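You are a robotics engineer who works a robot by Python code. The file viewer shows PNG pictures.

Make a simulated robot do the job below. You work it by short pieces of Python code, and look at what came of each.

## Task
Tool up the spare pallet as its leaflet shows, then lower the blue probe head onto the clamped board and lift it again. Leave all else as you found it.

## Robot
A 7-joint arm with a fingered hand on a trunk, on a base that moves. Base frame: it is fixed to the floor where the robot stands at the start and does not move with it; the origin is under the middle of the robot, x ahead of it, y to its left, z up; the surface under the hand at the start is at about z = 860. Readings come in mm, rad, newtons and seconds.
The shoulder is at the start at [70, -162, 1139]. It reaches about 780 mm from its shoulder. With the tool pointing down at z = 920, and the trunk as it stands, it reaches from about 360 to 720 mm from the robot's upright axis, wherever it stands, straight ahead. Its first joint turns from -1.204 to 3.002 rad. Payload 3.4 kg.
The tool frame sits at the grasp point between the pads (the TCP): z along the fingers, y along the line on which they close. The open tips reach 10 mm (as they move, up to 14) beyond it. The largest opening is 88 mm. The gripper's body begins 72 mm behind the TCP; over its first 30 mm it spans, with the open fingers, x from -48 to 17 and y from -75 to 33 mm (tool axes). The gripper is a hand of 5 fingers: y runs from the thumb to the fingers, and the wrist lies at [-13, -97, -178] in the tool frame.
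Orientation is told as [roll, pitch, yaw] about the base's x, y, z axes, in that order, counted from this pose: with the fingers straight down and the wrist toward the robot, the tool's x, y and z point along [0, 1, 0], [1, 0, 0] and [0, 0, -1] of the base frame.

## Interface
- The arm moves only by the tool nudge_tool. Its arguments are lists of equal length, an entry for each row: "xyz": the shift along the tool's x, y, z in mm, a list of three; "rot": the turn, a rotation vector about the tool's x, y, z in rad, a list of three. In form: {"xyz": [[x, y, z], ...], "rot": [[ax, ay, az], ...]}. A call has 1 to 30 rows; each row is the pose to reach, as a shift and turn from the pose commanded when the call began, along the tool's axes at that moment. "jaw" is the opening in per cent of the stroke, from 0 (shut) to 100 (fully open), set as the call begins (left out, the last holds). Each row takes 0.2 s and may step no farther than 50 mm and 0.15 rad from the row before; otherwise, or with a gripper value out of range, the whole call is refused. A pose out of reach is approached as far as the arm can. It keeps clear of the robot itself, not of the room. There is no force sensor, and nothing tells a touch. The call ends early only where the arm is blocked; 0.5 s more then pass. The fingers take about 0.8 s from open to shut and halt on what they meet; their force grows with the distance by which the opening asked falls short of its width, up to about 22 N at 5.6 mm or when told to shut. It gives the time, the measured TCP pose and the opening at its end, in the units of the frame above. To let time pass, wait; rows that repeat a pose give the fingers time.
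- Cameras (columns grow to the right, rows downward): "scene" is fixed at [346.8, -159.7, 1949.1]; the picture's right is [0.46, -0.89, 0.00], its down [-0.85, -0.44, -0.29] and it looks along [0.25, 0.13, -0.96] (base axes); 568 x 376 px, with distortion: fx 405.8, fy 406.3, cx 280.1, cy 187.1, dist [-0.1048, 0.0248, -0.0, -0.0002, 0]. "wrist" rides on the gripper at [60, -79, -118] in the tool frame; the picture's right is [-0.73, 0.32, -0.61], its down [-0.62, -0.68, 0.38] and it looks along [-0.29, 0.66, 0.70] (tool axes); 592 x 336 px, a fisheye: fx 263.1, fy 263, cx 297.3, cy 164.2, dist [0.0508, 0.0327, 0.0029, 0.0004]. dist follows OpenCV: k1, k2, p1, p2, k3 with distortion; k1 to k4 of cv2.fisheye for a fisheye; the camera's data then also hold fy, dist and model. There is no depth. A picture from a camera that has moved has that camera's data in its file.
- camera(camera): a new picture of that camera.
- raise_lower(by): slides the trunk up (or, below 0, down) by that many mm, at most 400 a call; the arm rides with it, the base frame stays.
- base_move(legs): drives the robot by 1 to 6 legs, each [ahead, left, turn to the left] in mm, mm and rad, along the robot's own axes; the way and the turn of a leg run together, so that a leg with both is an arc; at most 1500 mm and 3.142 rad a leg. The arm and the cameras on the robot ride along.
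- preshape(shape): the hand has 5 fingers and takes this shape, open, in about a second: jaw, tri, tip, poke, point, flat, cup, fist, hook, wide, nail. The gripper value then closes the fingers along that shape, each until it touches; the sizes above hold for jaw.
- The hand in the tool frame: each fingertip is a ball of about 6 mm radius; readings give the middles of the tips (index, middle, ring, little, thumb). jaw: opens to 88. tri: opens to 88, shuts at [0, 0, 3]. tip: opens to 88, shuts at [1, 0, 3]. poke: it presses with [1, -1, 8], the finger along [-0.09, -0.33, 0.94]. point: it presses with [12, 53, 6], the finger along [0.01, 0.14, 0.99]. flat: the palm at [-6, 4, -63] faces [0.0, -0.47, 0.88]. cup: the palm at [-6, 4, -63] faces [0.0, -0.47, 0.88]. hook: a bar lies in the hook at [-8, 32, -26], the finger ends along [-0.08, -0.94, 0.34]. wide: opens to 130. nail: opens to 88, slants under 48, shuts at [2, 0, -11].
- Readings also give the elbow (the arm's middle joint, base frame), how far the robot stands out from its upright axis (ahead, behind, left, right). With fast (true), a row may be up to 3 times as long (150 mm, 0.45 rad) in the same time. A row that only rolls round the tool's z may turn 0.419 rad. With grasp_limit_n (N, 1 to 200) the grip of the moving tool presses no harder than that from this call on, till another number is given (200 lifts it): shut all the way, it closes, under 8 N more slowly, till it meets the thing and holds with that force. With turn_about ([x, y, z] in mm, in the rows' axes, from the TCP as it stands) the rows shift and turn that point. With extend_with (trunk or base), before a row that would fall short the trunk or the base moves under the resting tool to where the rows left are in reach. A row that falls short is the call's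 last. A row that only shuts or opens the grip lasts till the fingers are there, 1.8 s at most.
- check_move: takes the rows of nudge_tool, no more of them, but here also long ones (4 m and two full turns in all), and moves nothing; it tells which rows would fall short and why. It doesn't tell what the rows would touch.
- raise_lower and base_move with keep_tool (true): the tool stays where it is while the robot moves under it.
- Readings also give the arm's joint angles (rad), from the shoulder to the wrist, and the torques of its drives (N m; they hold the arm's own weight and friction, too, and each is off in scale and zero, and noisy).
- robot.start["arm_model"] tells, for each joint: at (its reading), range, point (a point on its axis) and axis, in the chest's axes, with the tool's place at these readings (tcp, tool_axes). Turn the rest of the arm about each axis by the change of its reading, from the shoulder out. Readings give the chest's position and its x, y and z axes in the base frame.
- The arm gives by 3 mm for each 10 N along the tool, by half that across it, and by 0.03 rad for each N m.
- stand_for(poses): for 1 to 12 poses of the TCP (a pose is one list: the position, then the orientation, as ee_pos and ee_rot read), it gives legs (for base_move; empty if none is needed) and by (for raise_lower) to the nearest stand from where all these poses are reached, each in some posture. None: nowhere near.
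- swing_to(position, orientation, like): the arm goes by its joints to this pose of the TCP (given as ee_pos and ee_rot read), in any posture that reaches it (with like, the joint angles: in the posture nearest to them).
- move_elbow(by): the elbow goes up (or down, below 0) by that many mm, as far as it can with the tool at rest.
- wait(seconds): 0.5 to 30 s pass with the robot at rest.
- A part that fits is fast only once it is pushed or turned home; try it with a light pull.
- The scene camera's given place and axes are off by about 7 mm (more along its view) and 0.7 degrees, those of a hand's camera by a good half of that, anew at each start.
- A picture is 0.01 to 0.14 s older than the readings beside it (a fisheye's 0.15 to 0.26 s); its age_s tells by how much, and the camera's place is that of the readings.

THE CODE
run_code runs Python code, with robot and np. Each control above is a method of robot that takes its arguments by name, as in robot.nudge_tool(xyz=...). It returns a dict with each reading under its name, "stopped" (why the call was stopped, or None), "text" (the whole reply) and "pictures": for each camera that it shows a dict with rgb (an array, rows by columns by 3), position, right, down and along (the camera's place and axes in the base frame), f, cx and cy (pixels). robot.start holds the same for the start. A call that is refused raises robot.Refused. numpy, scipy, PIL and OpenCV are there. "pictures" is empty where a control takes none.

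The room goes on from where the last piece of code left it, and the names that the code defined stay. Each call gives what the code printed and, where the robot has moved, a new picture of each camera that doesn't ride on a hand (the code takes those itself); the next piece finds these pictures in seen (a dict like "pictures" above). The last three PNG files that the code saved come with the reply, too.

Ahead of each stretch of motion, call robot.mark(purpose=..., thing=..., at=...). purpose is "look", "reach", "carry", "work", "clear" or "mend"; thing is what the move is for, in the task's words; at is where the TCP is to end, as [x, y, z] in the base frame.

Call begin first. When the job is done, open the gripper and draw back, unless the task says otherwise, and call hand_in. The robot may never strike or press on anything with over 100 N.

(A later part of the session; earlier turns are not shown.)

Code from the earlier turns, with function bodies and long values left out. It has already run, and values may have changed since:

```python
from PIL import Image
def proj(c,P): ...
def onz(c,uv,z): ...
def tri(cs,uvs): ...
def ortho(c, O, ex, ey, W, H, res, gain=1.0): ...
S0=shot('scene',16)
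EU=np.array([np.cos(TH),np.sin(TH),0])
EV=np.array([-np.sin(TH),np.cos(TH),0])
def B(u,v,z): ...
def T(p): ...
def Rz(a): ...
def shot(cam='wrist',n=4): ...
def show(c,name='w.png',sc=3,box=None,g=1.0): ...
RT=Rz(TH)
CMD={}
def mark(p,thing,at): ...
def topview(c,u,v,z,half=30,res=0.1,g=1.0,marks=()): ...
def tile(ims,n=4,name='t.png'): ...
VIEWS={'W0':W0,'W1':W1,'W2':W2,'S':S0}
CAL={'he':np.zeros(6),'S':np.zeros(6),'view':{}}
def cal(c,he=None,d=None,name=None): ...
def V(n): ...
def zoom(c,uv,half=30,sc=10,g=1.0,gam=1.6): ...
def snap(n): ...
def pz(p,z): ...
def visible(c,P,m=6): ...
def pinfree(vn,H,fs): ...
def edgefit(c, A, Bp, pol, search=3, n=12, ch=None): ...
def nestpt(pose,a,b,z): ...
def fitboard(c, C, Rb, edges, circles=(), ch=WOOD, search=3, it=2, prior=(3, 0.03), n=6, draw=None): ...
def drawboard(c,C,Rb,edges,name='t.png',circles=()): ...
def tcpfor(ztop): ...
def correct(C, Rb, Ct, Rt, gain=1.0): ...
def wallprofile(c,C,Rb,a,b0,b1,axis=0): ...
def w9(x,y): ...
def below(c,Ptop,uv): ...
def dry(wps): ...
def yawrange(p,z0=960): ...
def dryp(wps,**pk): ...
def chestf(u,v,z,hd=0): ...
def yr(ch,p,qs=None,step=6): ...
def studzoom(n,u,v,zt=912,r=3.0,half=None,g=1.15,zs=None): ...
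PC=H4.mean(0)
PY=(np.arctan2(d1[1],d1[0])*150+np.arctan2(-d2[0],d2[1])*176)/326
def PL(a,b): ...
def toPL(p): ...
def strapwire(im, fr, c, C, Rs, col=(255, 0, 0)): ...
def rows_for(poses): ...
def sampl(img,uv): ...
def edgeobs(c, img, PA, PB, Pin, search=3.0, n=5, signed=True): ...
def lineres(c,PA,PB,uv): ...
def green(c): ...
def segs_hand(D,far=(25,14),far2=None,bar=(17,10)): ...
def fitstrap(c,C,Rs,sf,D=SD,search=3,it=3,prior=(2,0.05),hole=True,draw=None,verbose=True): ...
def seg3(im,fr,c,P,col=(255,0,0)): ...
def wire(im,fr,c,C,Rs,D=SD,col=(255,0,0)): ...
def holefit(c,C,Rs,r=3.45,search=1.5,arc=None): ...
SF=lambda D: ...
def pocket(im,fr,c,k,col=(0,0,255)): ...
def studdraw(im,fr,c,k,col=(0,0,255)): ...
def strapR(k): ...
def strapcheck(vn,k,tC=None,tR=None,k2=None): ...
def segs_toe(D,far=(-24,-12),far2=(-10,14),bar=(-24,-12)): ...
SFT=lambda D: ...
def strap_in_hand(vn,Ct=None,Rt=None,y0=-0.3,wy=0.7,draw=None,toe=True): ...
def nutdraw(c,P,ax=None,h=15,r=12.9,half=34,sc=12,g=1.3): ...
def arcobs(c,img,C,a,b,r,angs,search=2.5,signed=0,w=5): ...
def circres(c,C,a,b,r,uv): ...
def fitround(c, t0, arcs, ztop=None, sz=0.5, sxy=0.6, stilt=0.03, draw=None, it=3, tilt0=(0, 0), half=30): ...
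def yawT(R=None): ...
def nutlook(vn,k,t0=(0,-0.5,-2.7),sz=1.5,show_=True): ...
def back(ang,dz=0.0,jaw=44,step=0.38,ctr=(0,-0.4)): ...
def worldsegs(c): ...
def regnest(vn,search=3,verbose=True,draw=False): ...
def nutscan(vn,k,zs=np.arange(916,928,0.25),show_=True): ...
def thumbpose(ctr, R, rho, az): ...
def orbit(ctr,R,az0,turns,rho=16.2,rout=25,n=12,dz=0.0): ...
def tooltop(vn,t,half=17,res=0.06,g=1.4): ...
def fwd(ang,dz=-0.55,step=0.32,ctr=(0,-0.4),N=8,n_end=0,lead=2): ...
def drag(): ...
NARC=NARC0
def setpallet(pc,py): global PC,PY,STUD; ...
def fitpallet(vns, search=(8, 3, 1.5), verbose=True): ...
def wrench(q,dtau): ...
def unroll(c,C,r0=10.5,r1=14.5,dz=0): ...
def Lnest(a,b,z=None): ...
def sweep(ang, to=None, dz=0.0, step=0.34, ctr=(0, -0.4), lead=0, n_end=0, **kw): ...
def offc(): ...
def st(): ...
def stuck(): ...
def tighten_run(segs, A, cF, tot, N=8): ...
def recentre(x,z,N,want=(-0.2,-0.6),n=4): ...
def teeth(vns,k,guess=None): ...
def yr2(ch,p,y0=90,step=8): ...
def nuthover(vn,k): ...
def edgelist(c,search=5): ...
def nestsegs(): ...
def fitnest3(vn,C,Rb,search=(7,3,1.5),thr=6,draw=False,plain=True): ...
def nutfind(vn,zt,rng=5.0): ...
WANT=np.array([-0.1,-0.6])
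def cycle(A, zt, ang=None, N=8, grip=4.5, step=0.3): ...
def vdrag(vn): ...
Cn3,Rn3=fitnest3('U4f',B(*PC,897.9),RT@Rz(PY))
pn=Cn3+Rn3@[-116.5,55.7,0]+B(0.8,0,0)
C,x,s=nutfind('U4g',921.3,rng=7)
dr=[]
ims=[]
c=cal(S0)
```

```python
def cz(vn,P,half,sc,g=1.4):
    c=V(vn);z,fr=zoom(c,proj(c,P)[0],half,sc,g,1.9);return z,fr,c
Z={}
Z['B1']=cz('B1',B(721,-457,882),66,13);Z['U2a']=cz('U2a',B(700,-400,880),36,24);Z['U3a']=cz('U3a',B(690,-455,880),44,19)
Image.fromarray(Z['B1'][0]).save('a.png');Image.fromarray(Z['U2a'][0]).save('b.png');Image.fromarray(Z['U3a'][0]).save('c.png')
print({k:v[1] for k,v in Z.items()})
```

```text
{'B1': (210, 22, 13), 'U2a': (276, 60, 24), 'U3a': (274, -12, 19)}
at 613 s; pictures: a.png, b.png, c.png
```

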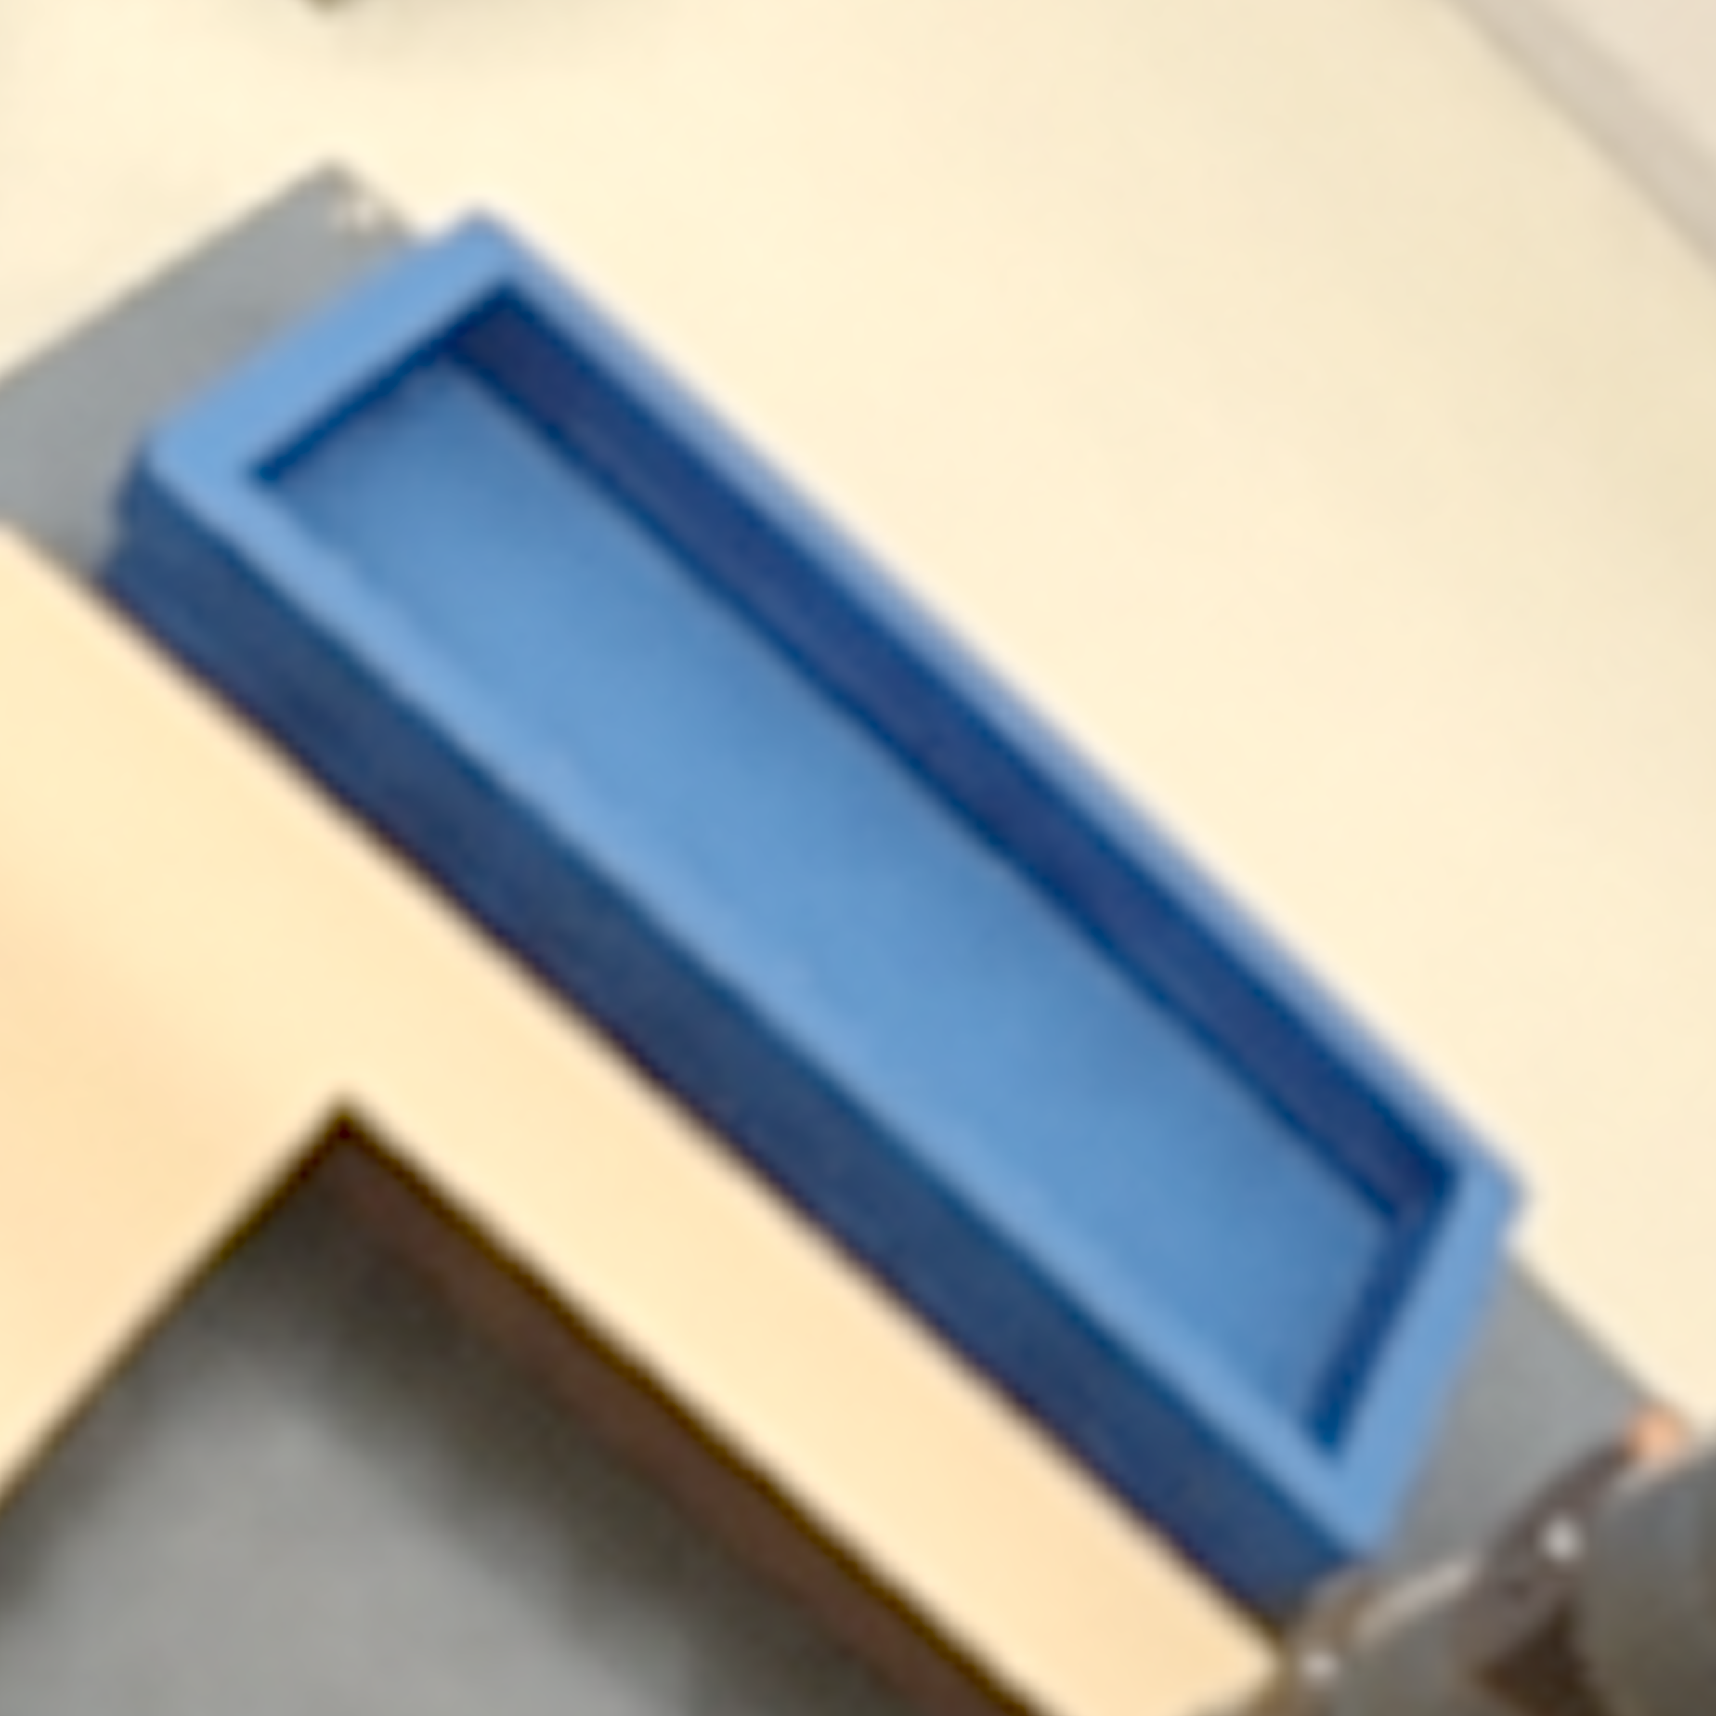

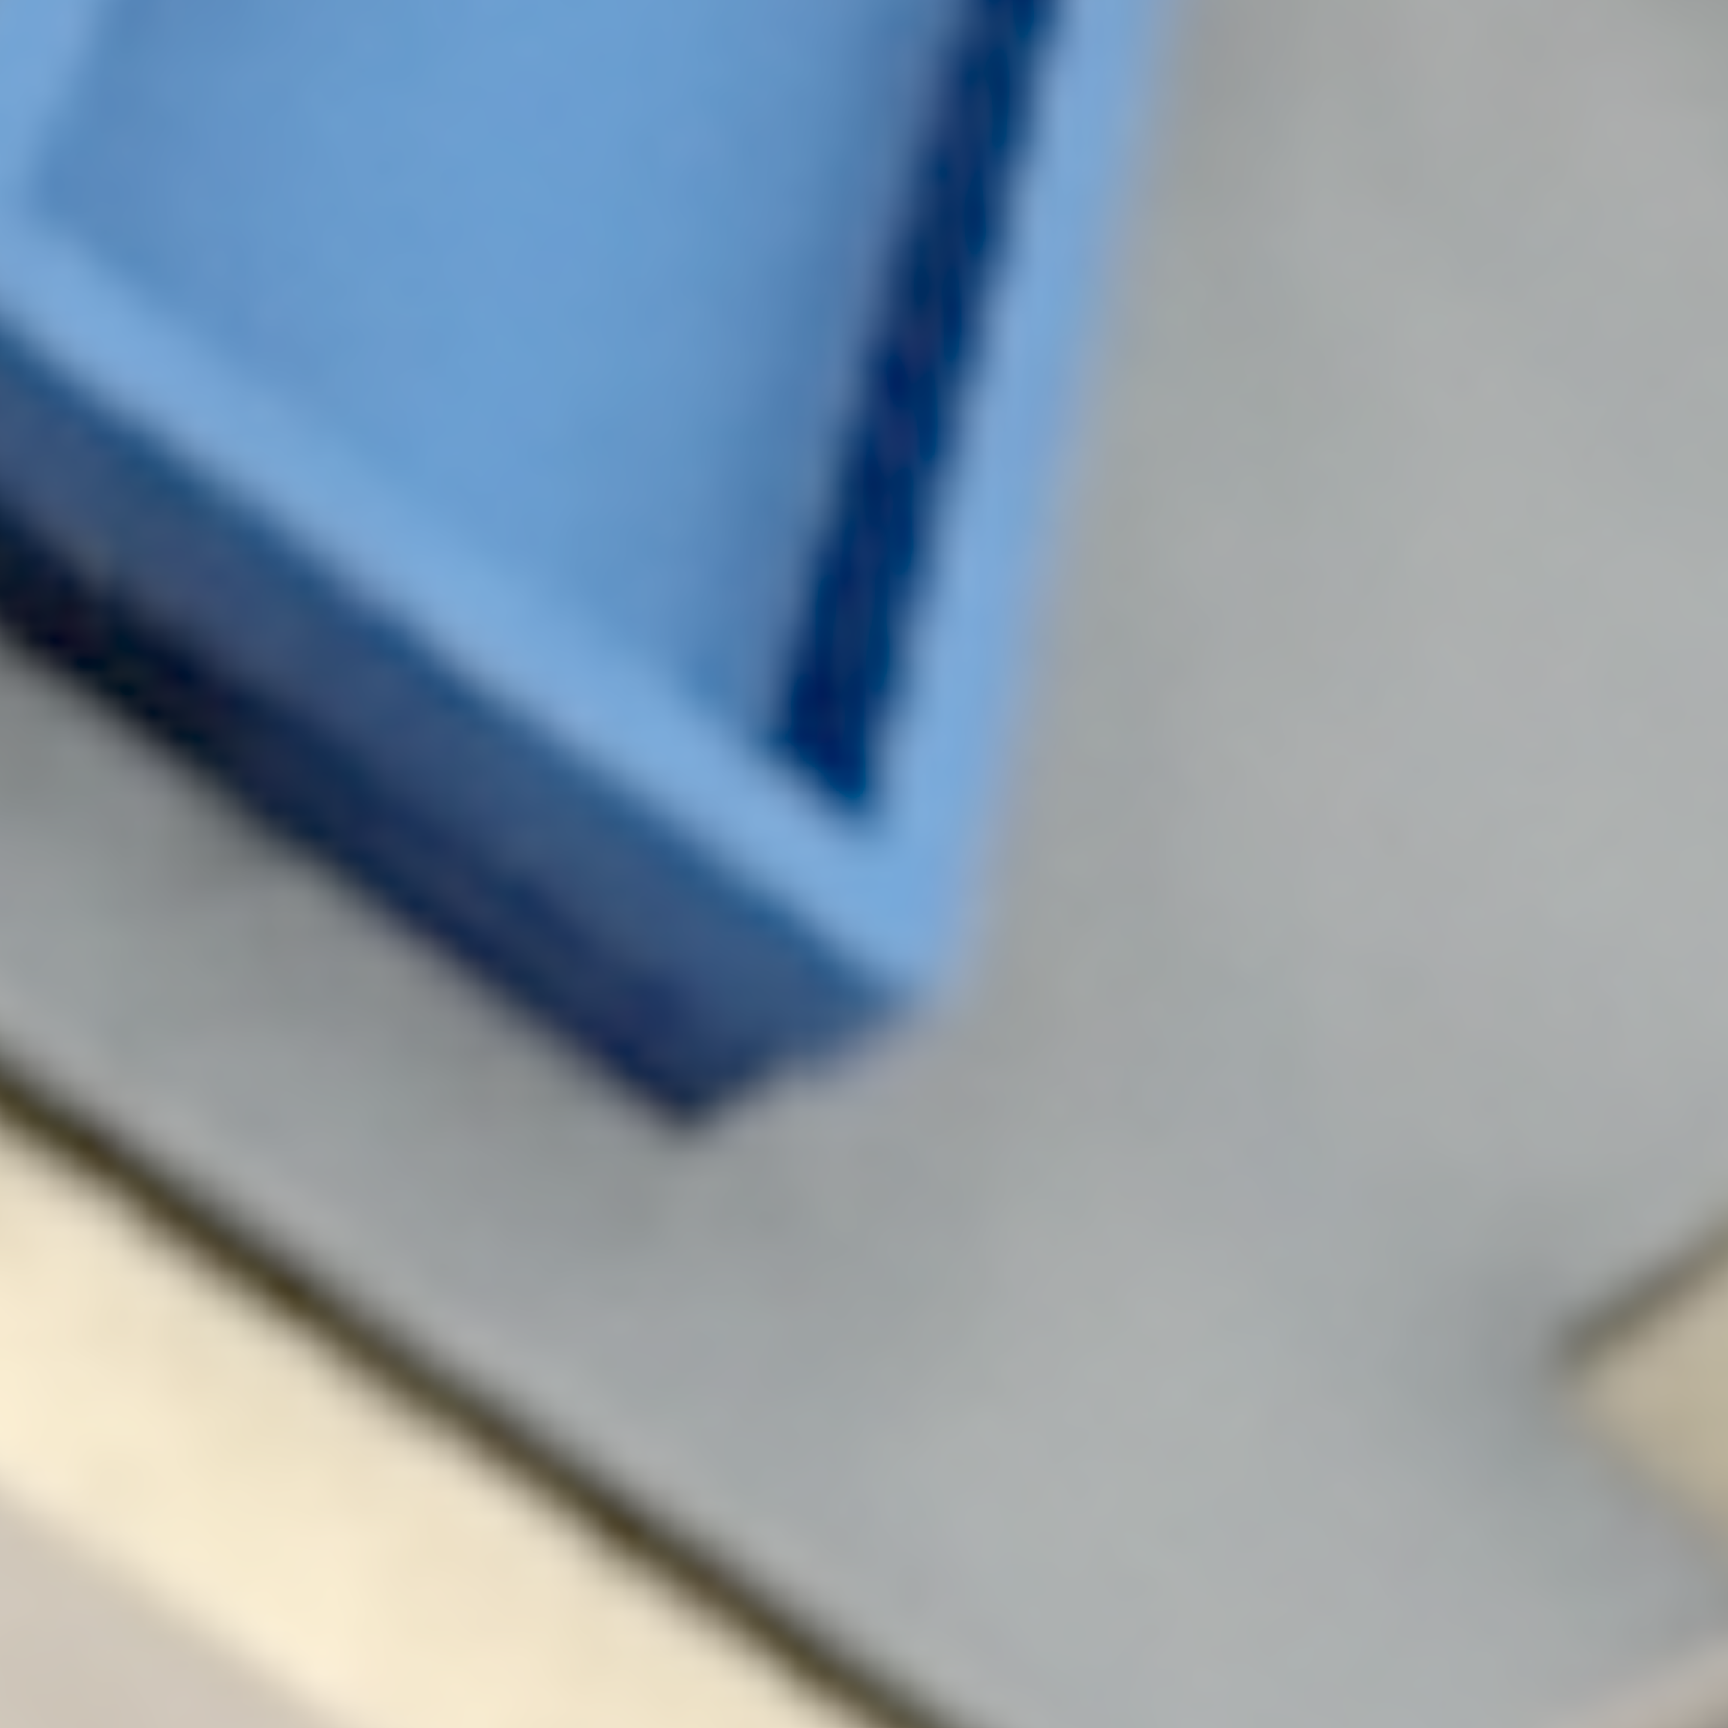

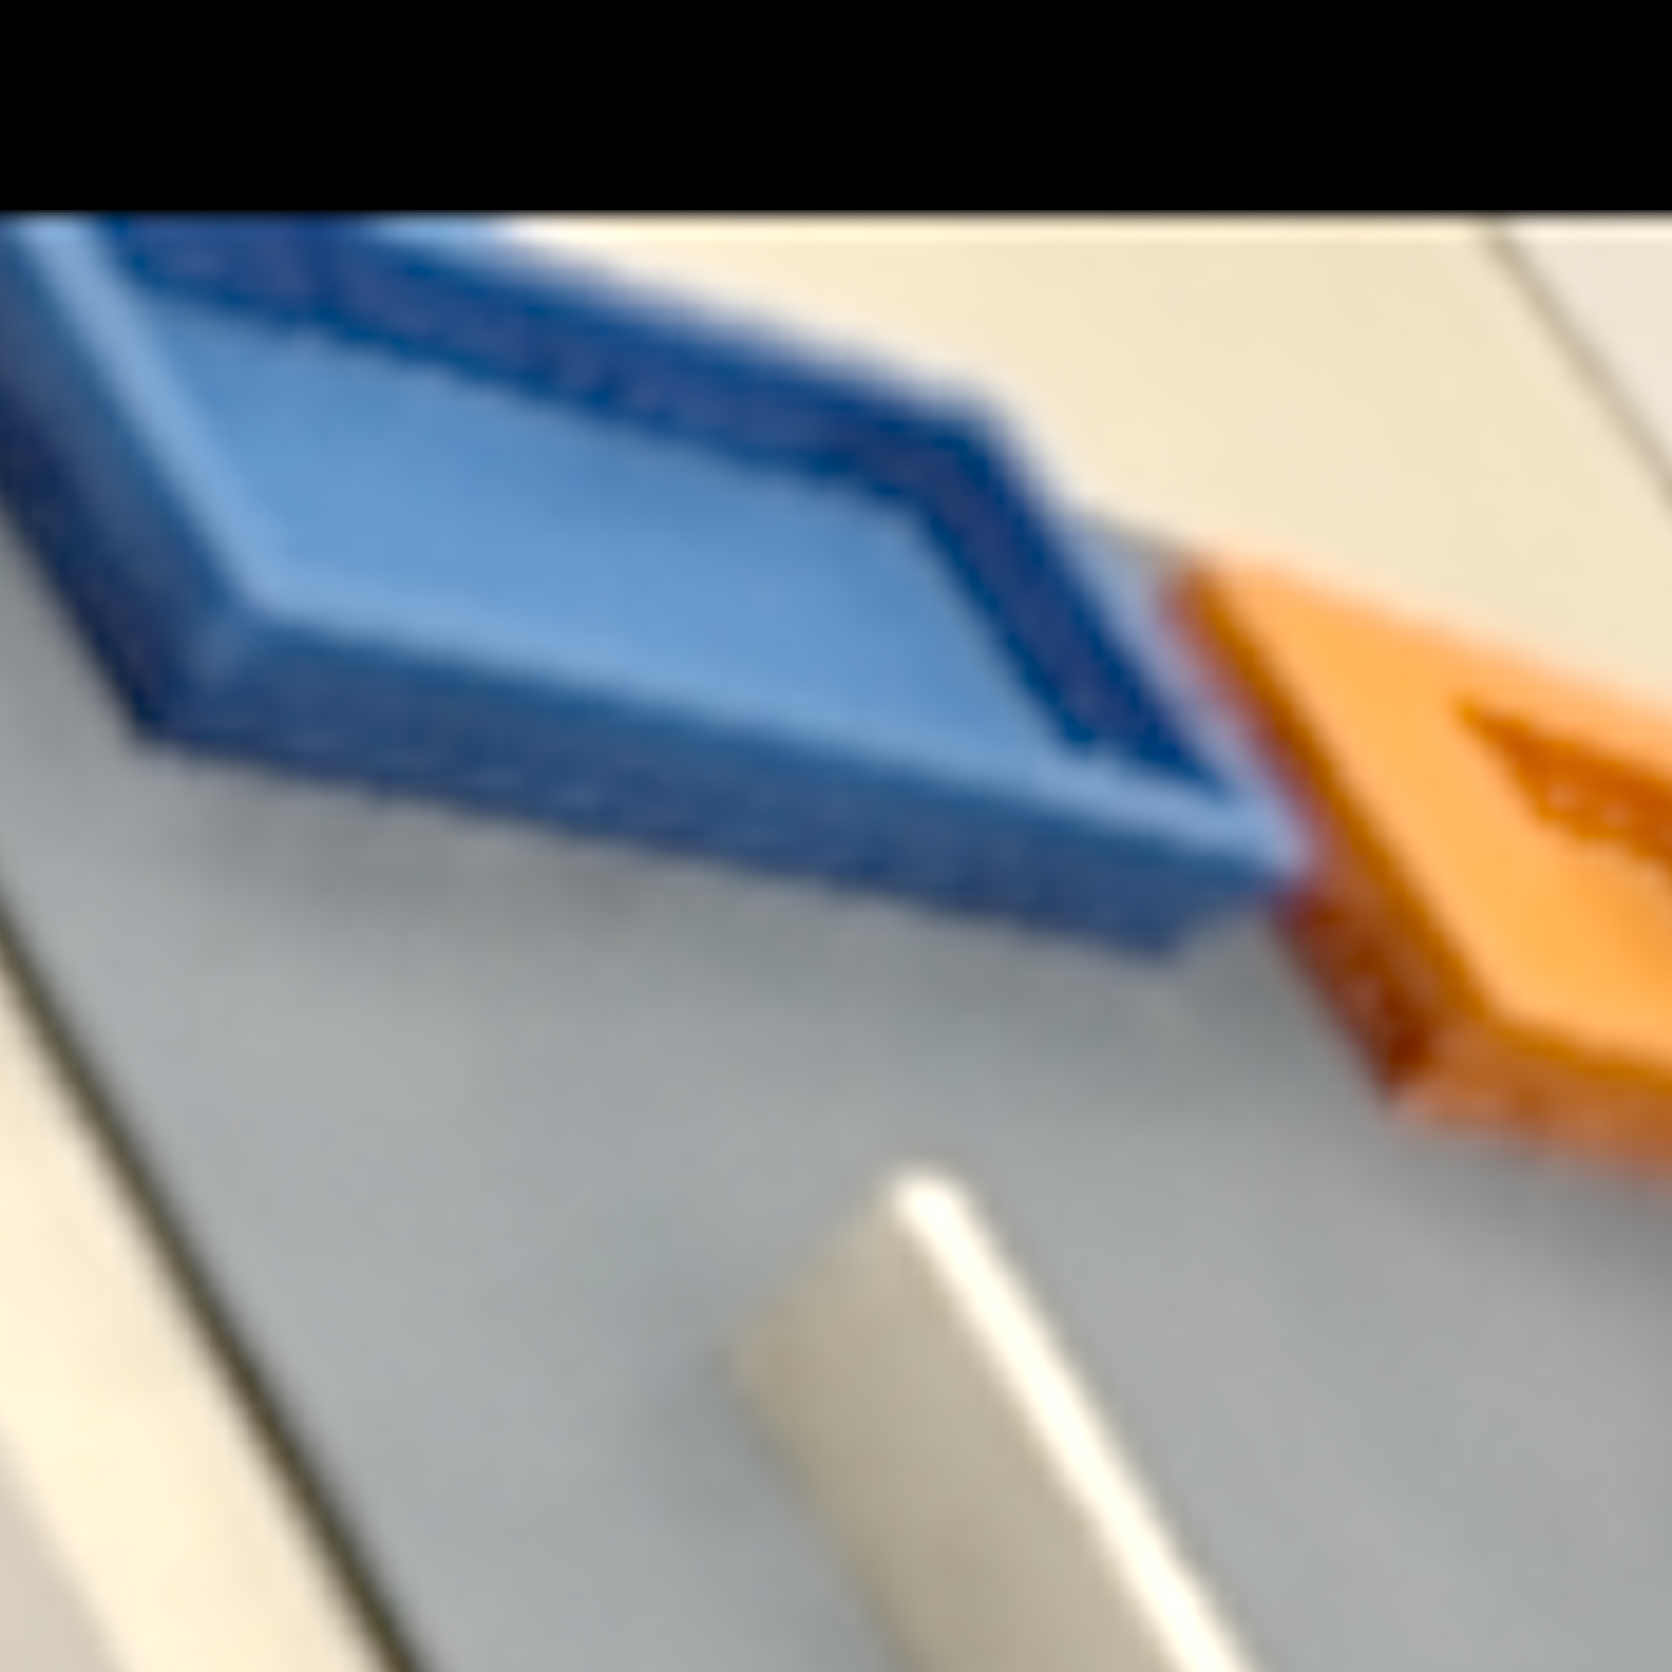

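```python
def zp(k,x,y): fr=Z[k][1];return np.array([fr[0]+x/fr[2],fr[1]+y/fr[2]])
def tr(**kw):
    P,e=tri([Z[k][2] for k in kw],[zp(k,*v) for k,v in kw.items()]);return T(P),np.round(e,2)
print('NL top',tr(B1=(140,450),U2a=(945,1005),U3a=(250,605)))
print('NR top',tr(B1=(1378,1565),U3a=(1320,865)));print('FR top',tr(B1=(1532,1190),U3a=(1005,395)))
print('pocket NL',tr(B1=(240,475),U2a=(865,840)));print('body NL',tr(U2a=(690,1140),U3a=(140,740)));print('flange bottom NL',tr(B1=(108,520),U2a=(810,1085)))
for z in(888,890):
    print(z,[T(onz(Z['B1'][2],zp('B1',*p),z)[0])[:2] for p in[(140,450),(480,200),(1532,1190),(1378,1565),(240,475),(505,275),(1462,1172),(1335,1470)]])
print(T(onz(Z['U2a'][2],zp('U2a',690,1140),866)[0]),T(onz(Z['U3a'][2],zp('U3a',140,740),866)[0]),T(onz(Z['U3a'][2],zp('U3a',1165,965),866)[0]))
```

```text
NL top (array([ 696.03, -392.52,  882.6 ]), array([0.54, 0.51, 0.28]))
NR top (array([ 698.64, -527.48,  883.23]), array([0.02, 0.01]))
FR top (array([ 756.39, -525.75,  883.2 ]), array([0.23, 0.16]))
pocket NL (array([ 701.69, -399.15,  882.62]), array([0.5 , 0.48]))
body NL (array([ 697.75, -394.  ,  867.49]), array([0.52, 0.43]))
flange bottom NL (array([ 696.68, -393.41,  874.29]), array([0.52, 0.5 ]))
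888 [array([ 689.94, -394.62]), array([ 746.26, -392.98]), array([ 748.45, -523.49]), array([ 692.86, -525.28]), array([ 695.7 , -400.83]), array([ 740.23, -399.92]), array([ 742.24, -516.39]), array([ 697.9 , -518.17])]
890 [array([ 687.54, -395.24]), array([ 743.2 , -393.61]), array([ 745.37, -522.59]), array([ 690.43, -524.36]), array([ 693.24, -401.37]), array([ 737.24, -400.47]), array([ 739.23, -515.57]), array([ 695.41, -517.33])]
[ 697.24 -395.01  866.  ] [ 700.17 -397.28  866.  ] [ 700.97 -525.99  866.  ]
at 613 s; pictures: none, as the robot has not moved
```

```python
import inspect
cs=cal(shot('scene',8))
show(cs,'s.png',3)
im=ortho(cs,B(900,450,880),-EV,-EU,1250,520,0.8)
Image.fromarray(im).save('o.png')
for n in ['W0','W1','W2','W3','B1','B2','B3','B4','B5','B6','B7','B8','B9','B10','B11']:
    c=V(n); print(n,T(c['position']).round(0),T(c['along']).round(2), proj(c,B(726,-459,883)).round(0), proj(c,B(716,-617,883)).round(0))
```

```text
W0 [ 377.  -54. 1221.] [ 0.56 -0.45 -0.69] [[362. 172.]] [[399. 199.]]
W1 [ 500.  156. 1221.] [ 0.66 -0.29 -0.69] [[422. 310.]] [[447. 330.]]
W2 [ 423.  123. 1102.] [ 0.66 -0.29 -0.69] [[463. 269.]] [[484. 296.]]
W3 [ 395.   17. 1033.] [ 0.58  0.42 -0.69] [[462. 602.]] [[459. 689.]]
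B1 [ 486. -447. 1058.] [ 0.67 -0.29 -0.69] [[280.  87.]] [[369. 182.]]
B2 [ 487. -445. 1056.] [ 0.67 -0.29 -0.69] [[281.  87.]] [[371. 182.]]
B3 [ 521. -122. 1036.] [ 0.68 -0.26 -0.69] [[445. 268.]] [[479. 312.]]
B4 [ 523. -119. 1033.] [ 0.67 -0.28 -0.69] [[448. 262.]] [[482. 305.]]
B5 [ 524. -120. 1020.] [ 0.67 -0.28 -0.69] [[456. 261.]] [[489. 305.]]
B6 [ 523. -118. 1013.] [ 0.67 -0.28 -0.69] [[460. 258.]] [[493. 302.]]
B7 [ 523. -118. 1010.] [ 0.68 -0.28 -0.68] [[461. 259.]] [[493. 303.]]
B8 [ 525. -118. 1016.] [ 0.67 -0.28 -0.69] [[459. 259.]] [[491. 303.]]
B9 [ 525. -118. 1011.] [ 0.67 -0.28 -0.68] [[461. 259.]] [[493. 302.]]
B10 [ 523.  -47. 1033.] [ 0.66 -0.29 -0.69] [[465. 278.]] [[493. 314.]]
B11 [ 520.  -45. 1022.] [ 0.67 -0.28 -0.68] [[471. 278.]] [[498. 314.]]
at 613 s; pictures: s.png, o.png
```

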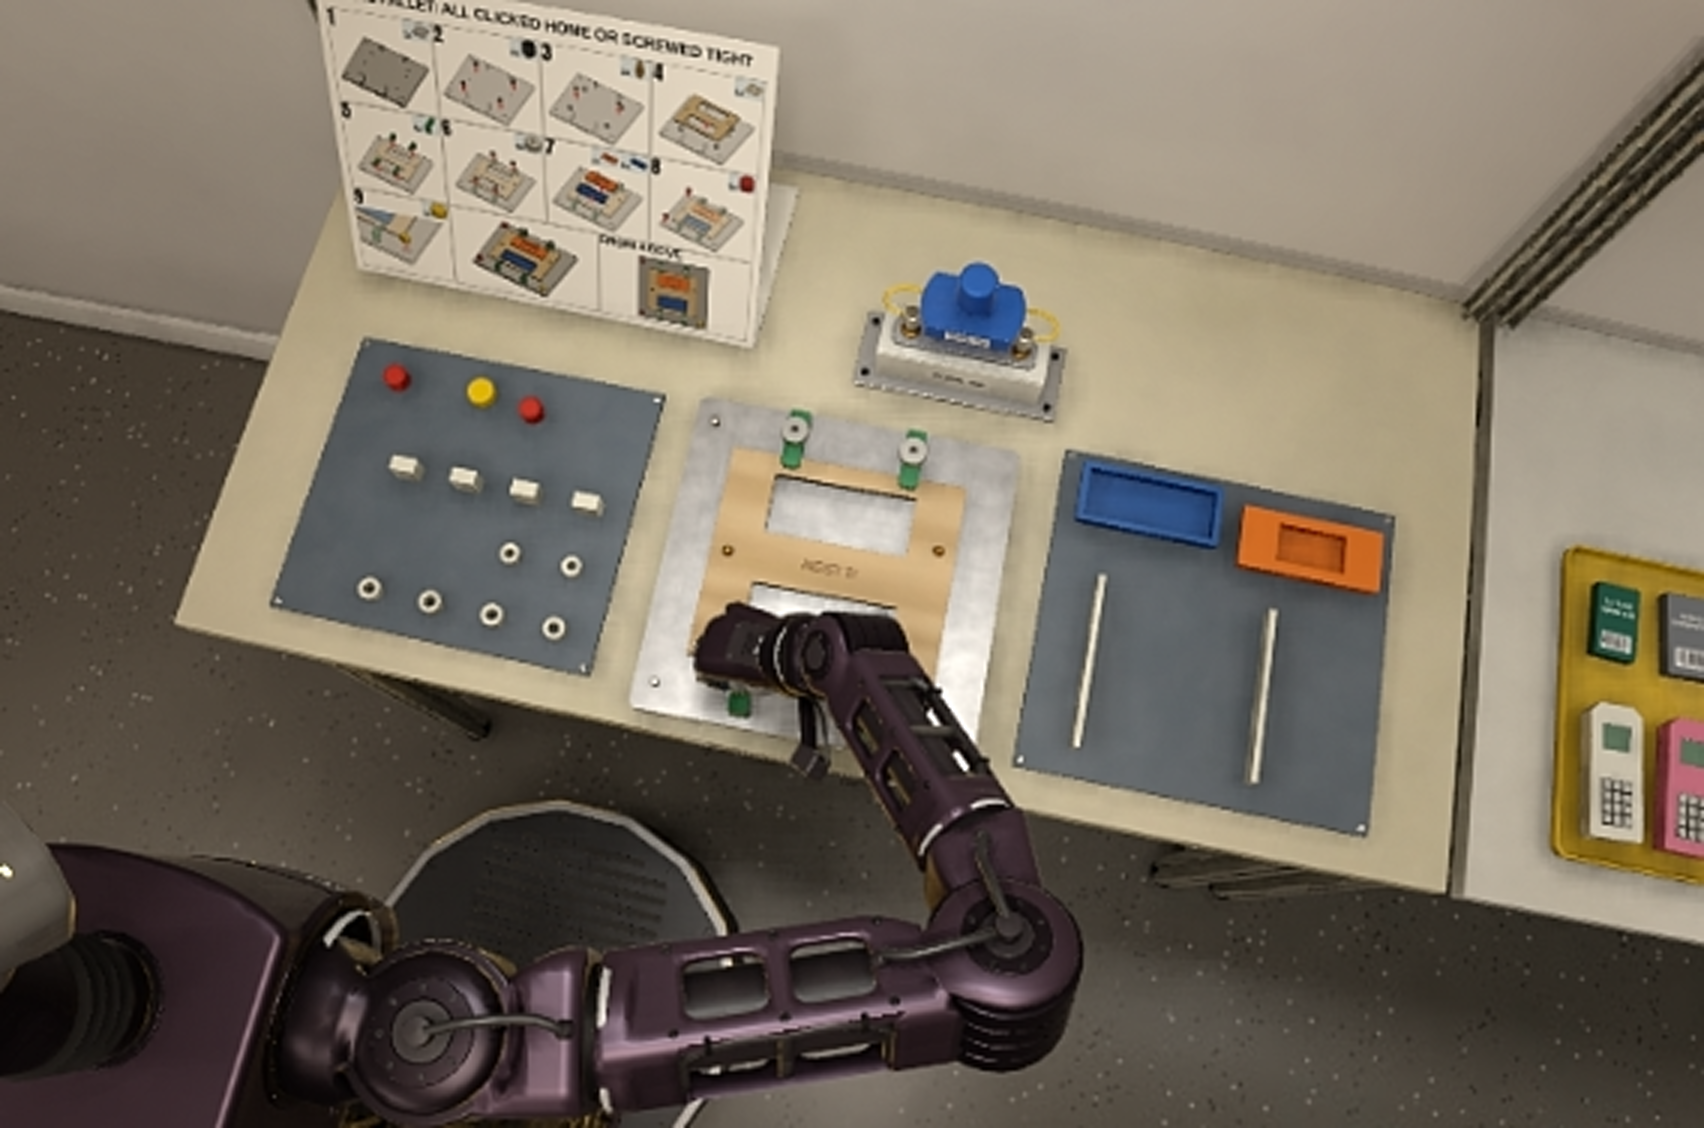

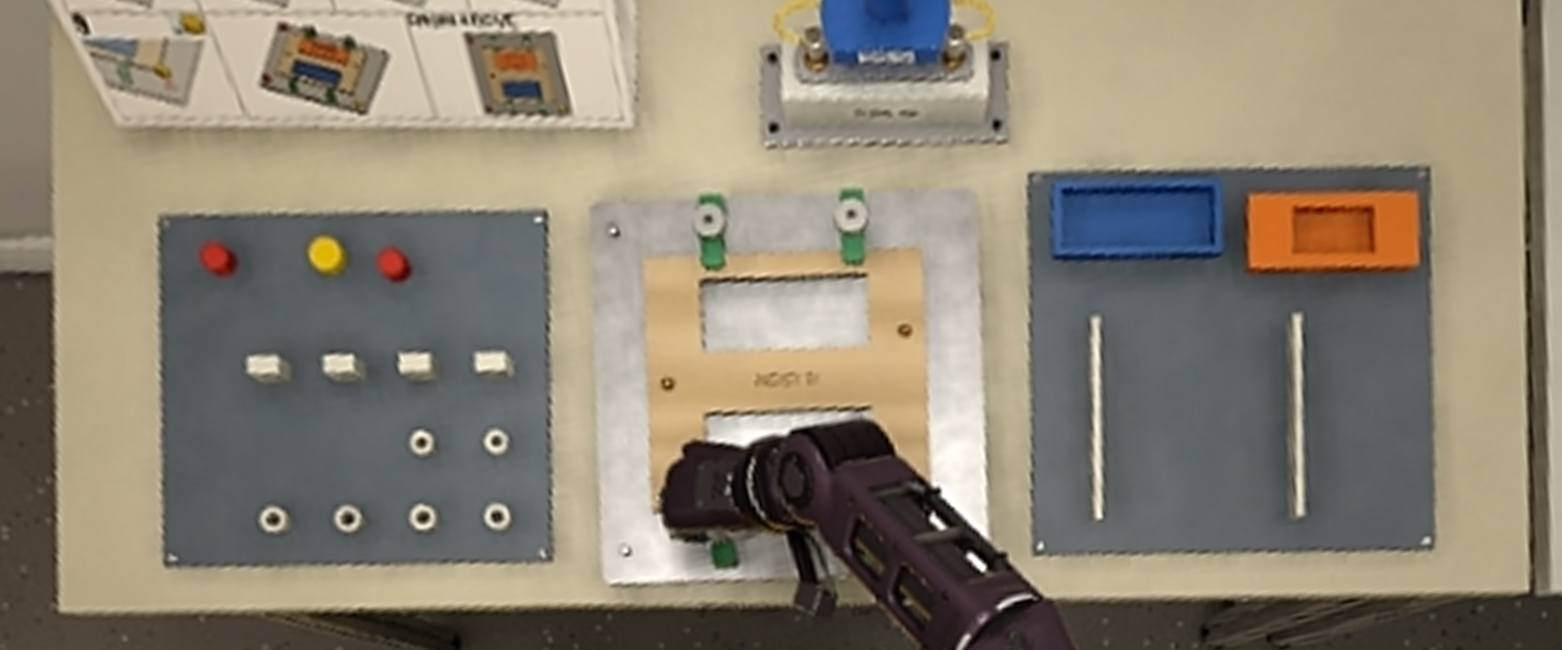

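```python
c=V('W2');show(c,'a.png',3)
c=V('B1');show(c,'b.png',3)
c=V('U2a');show(c,'c.png',3)
```

```text
at 613 s; pictures: a.png, b.png, c.png
```

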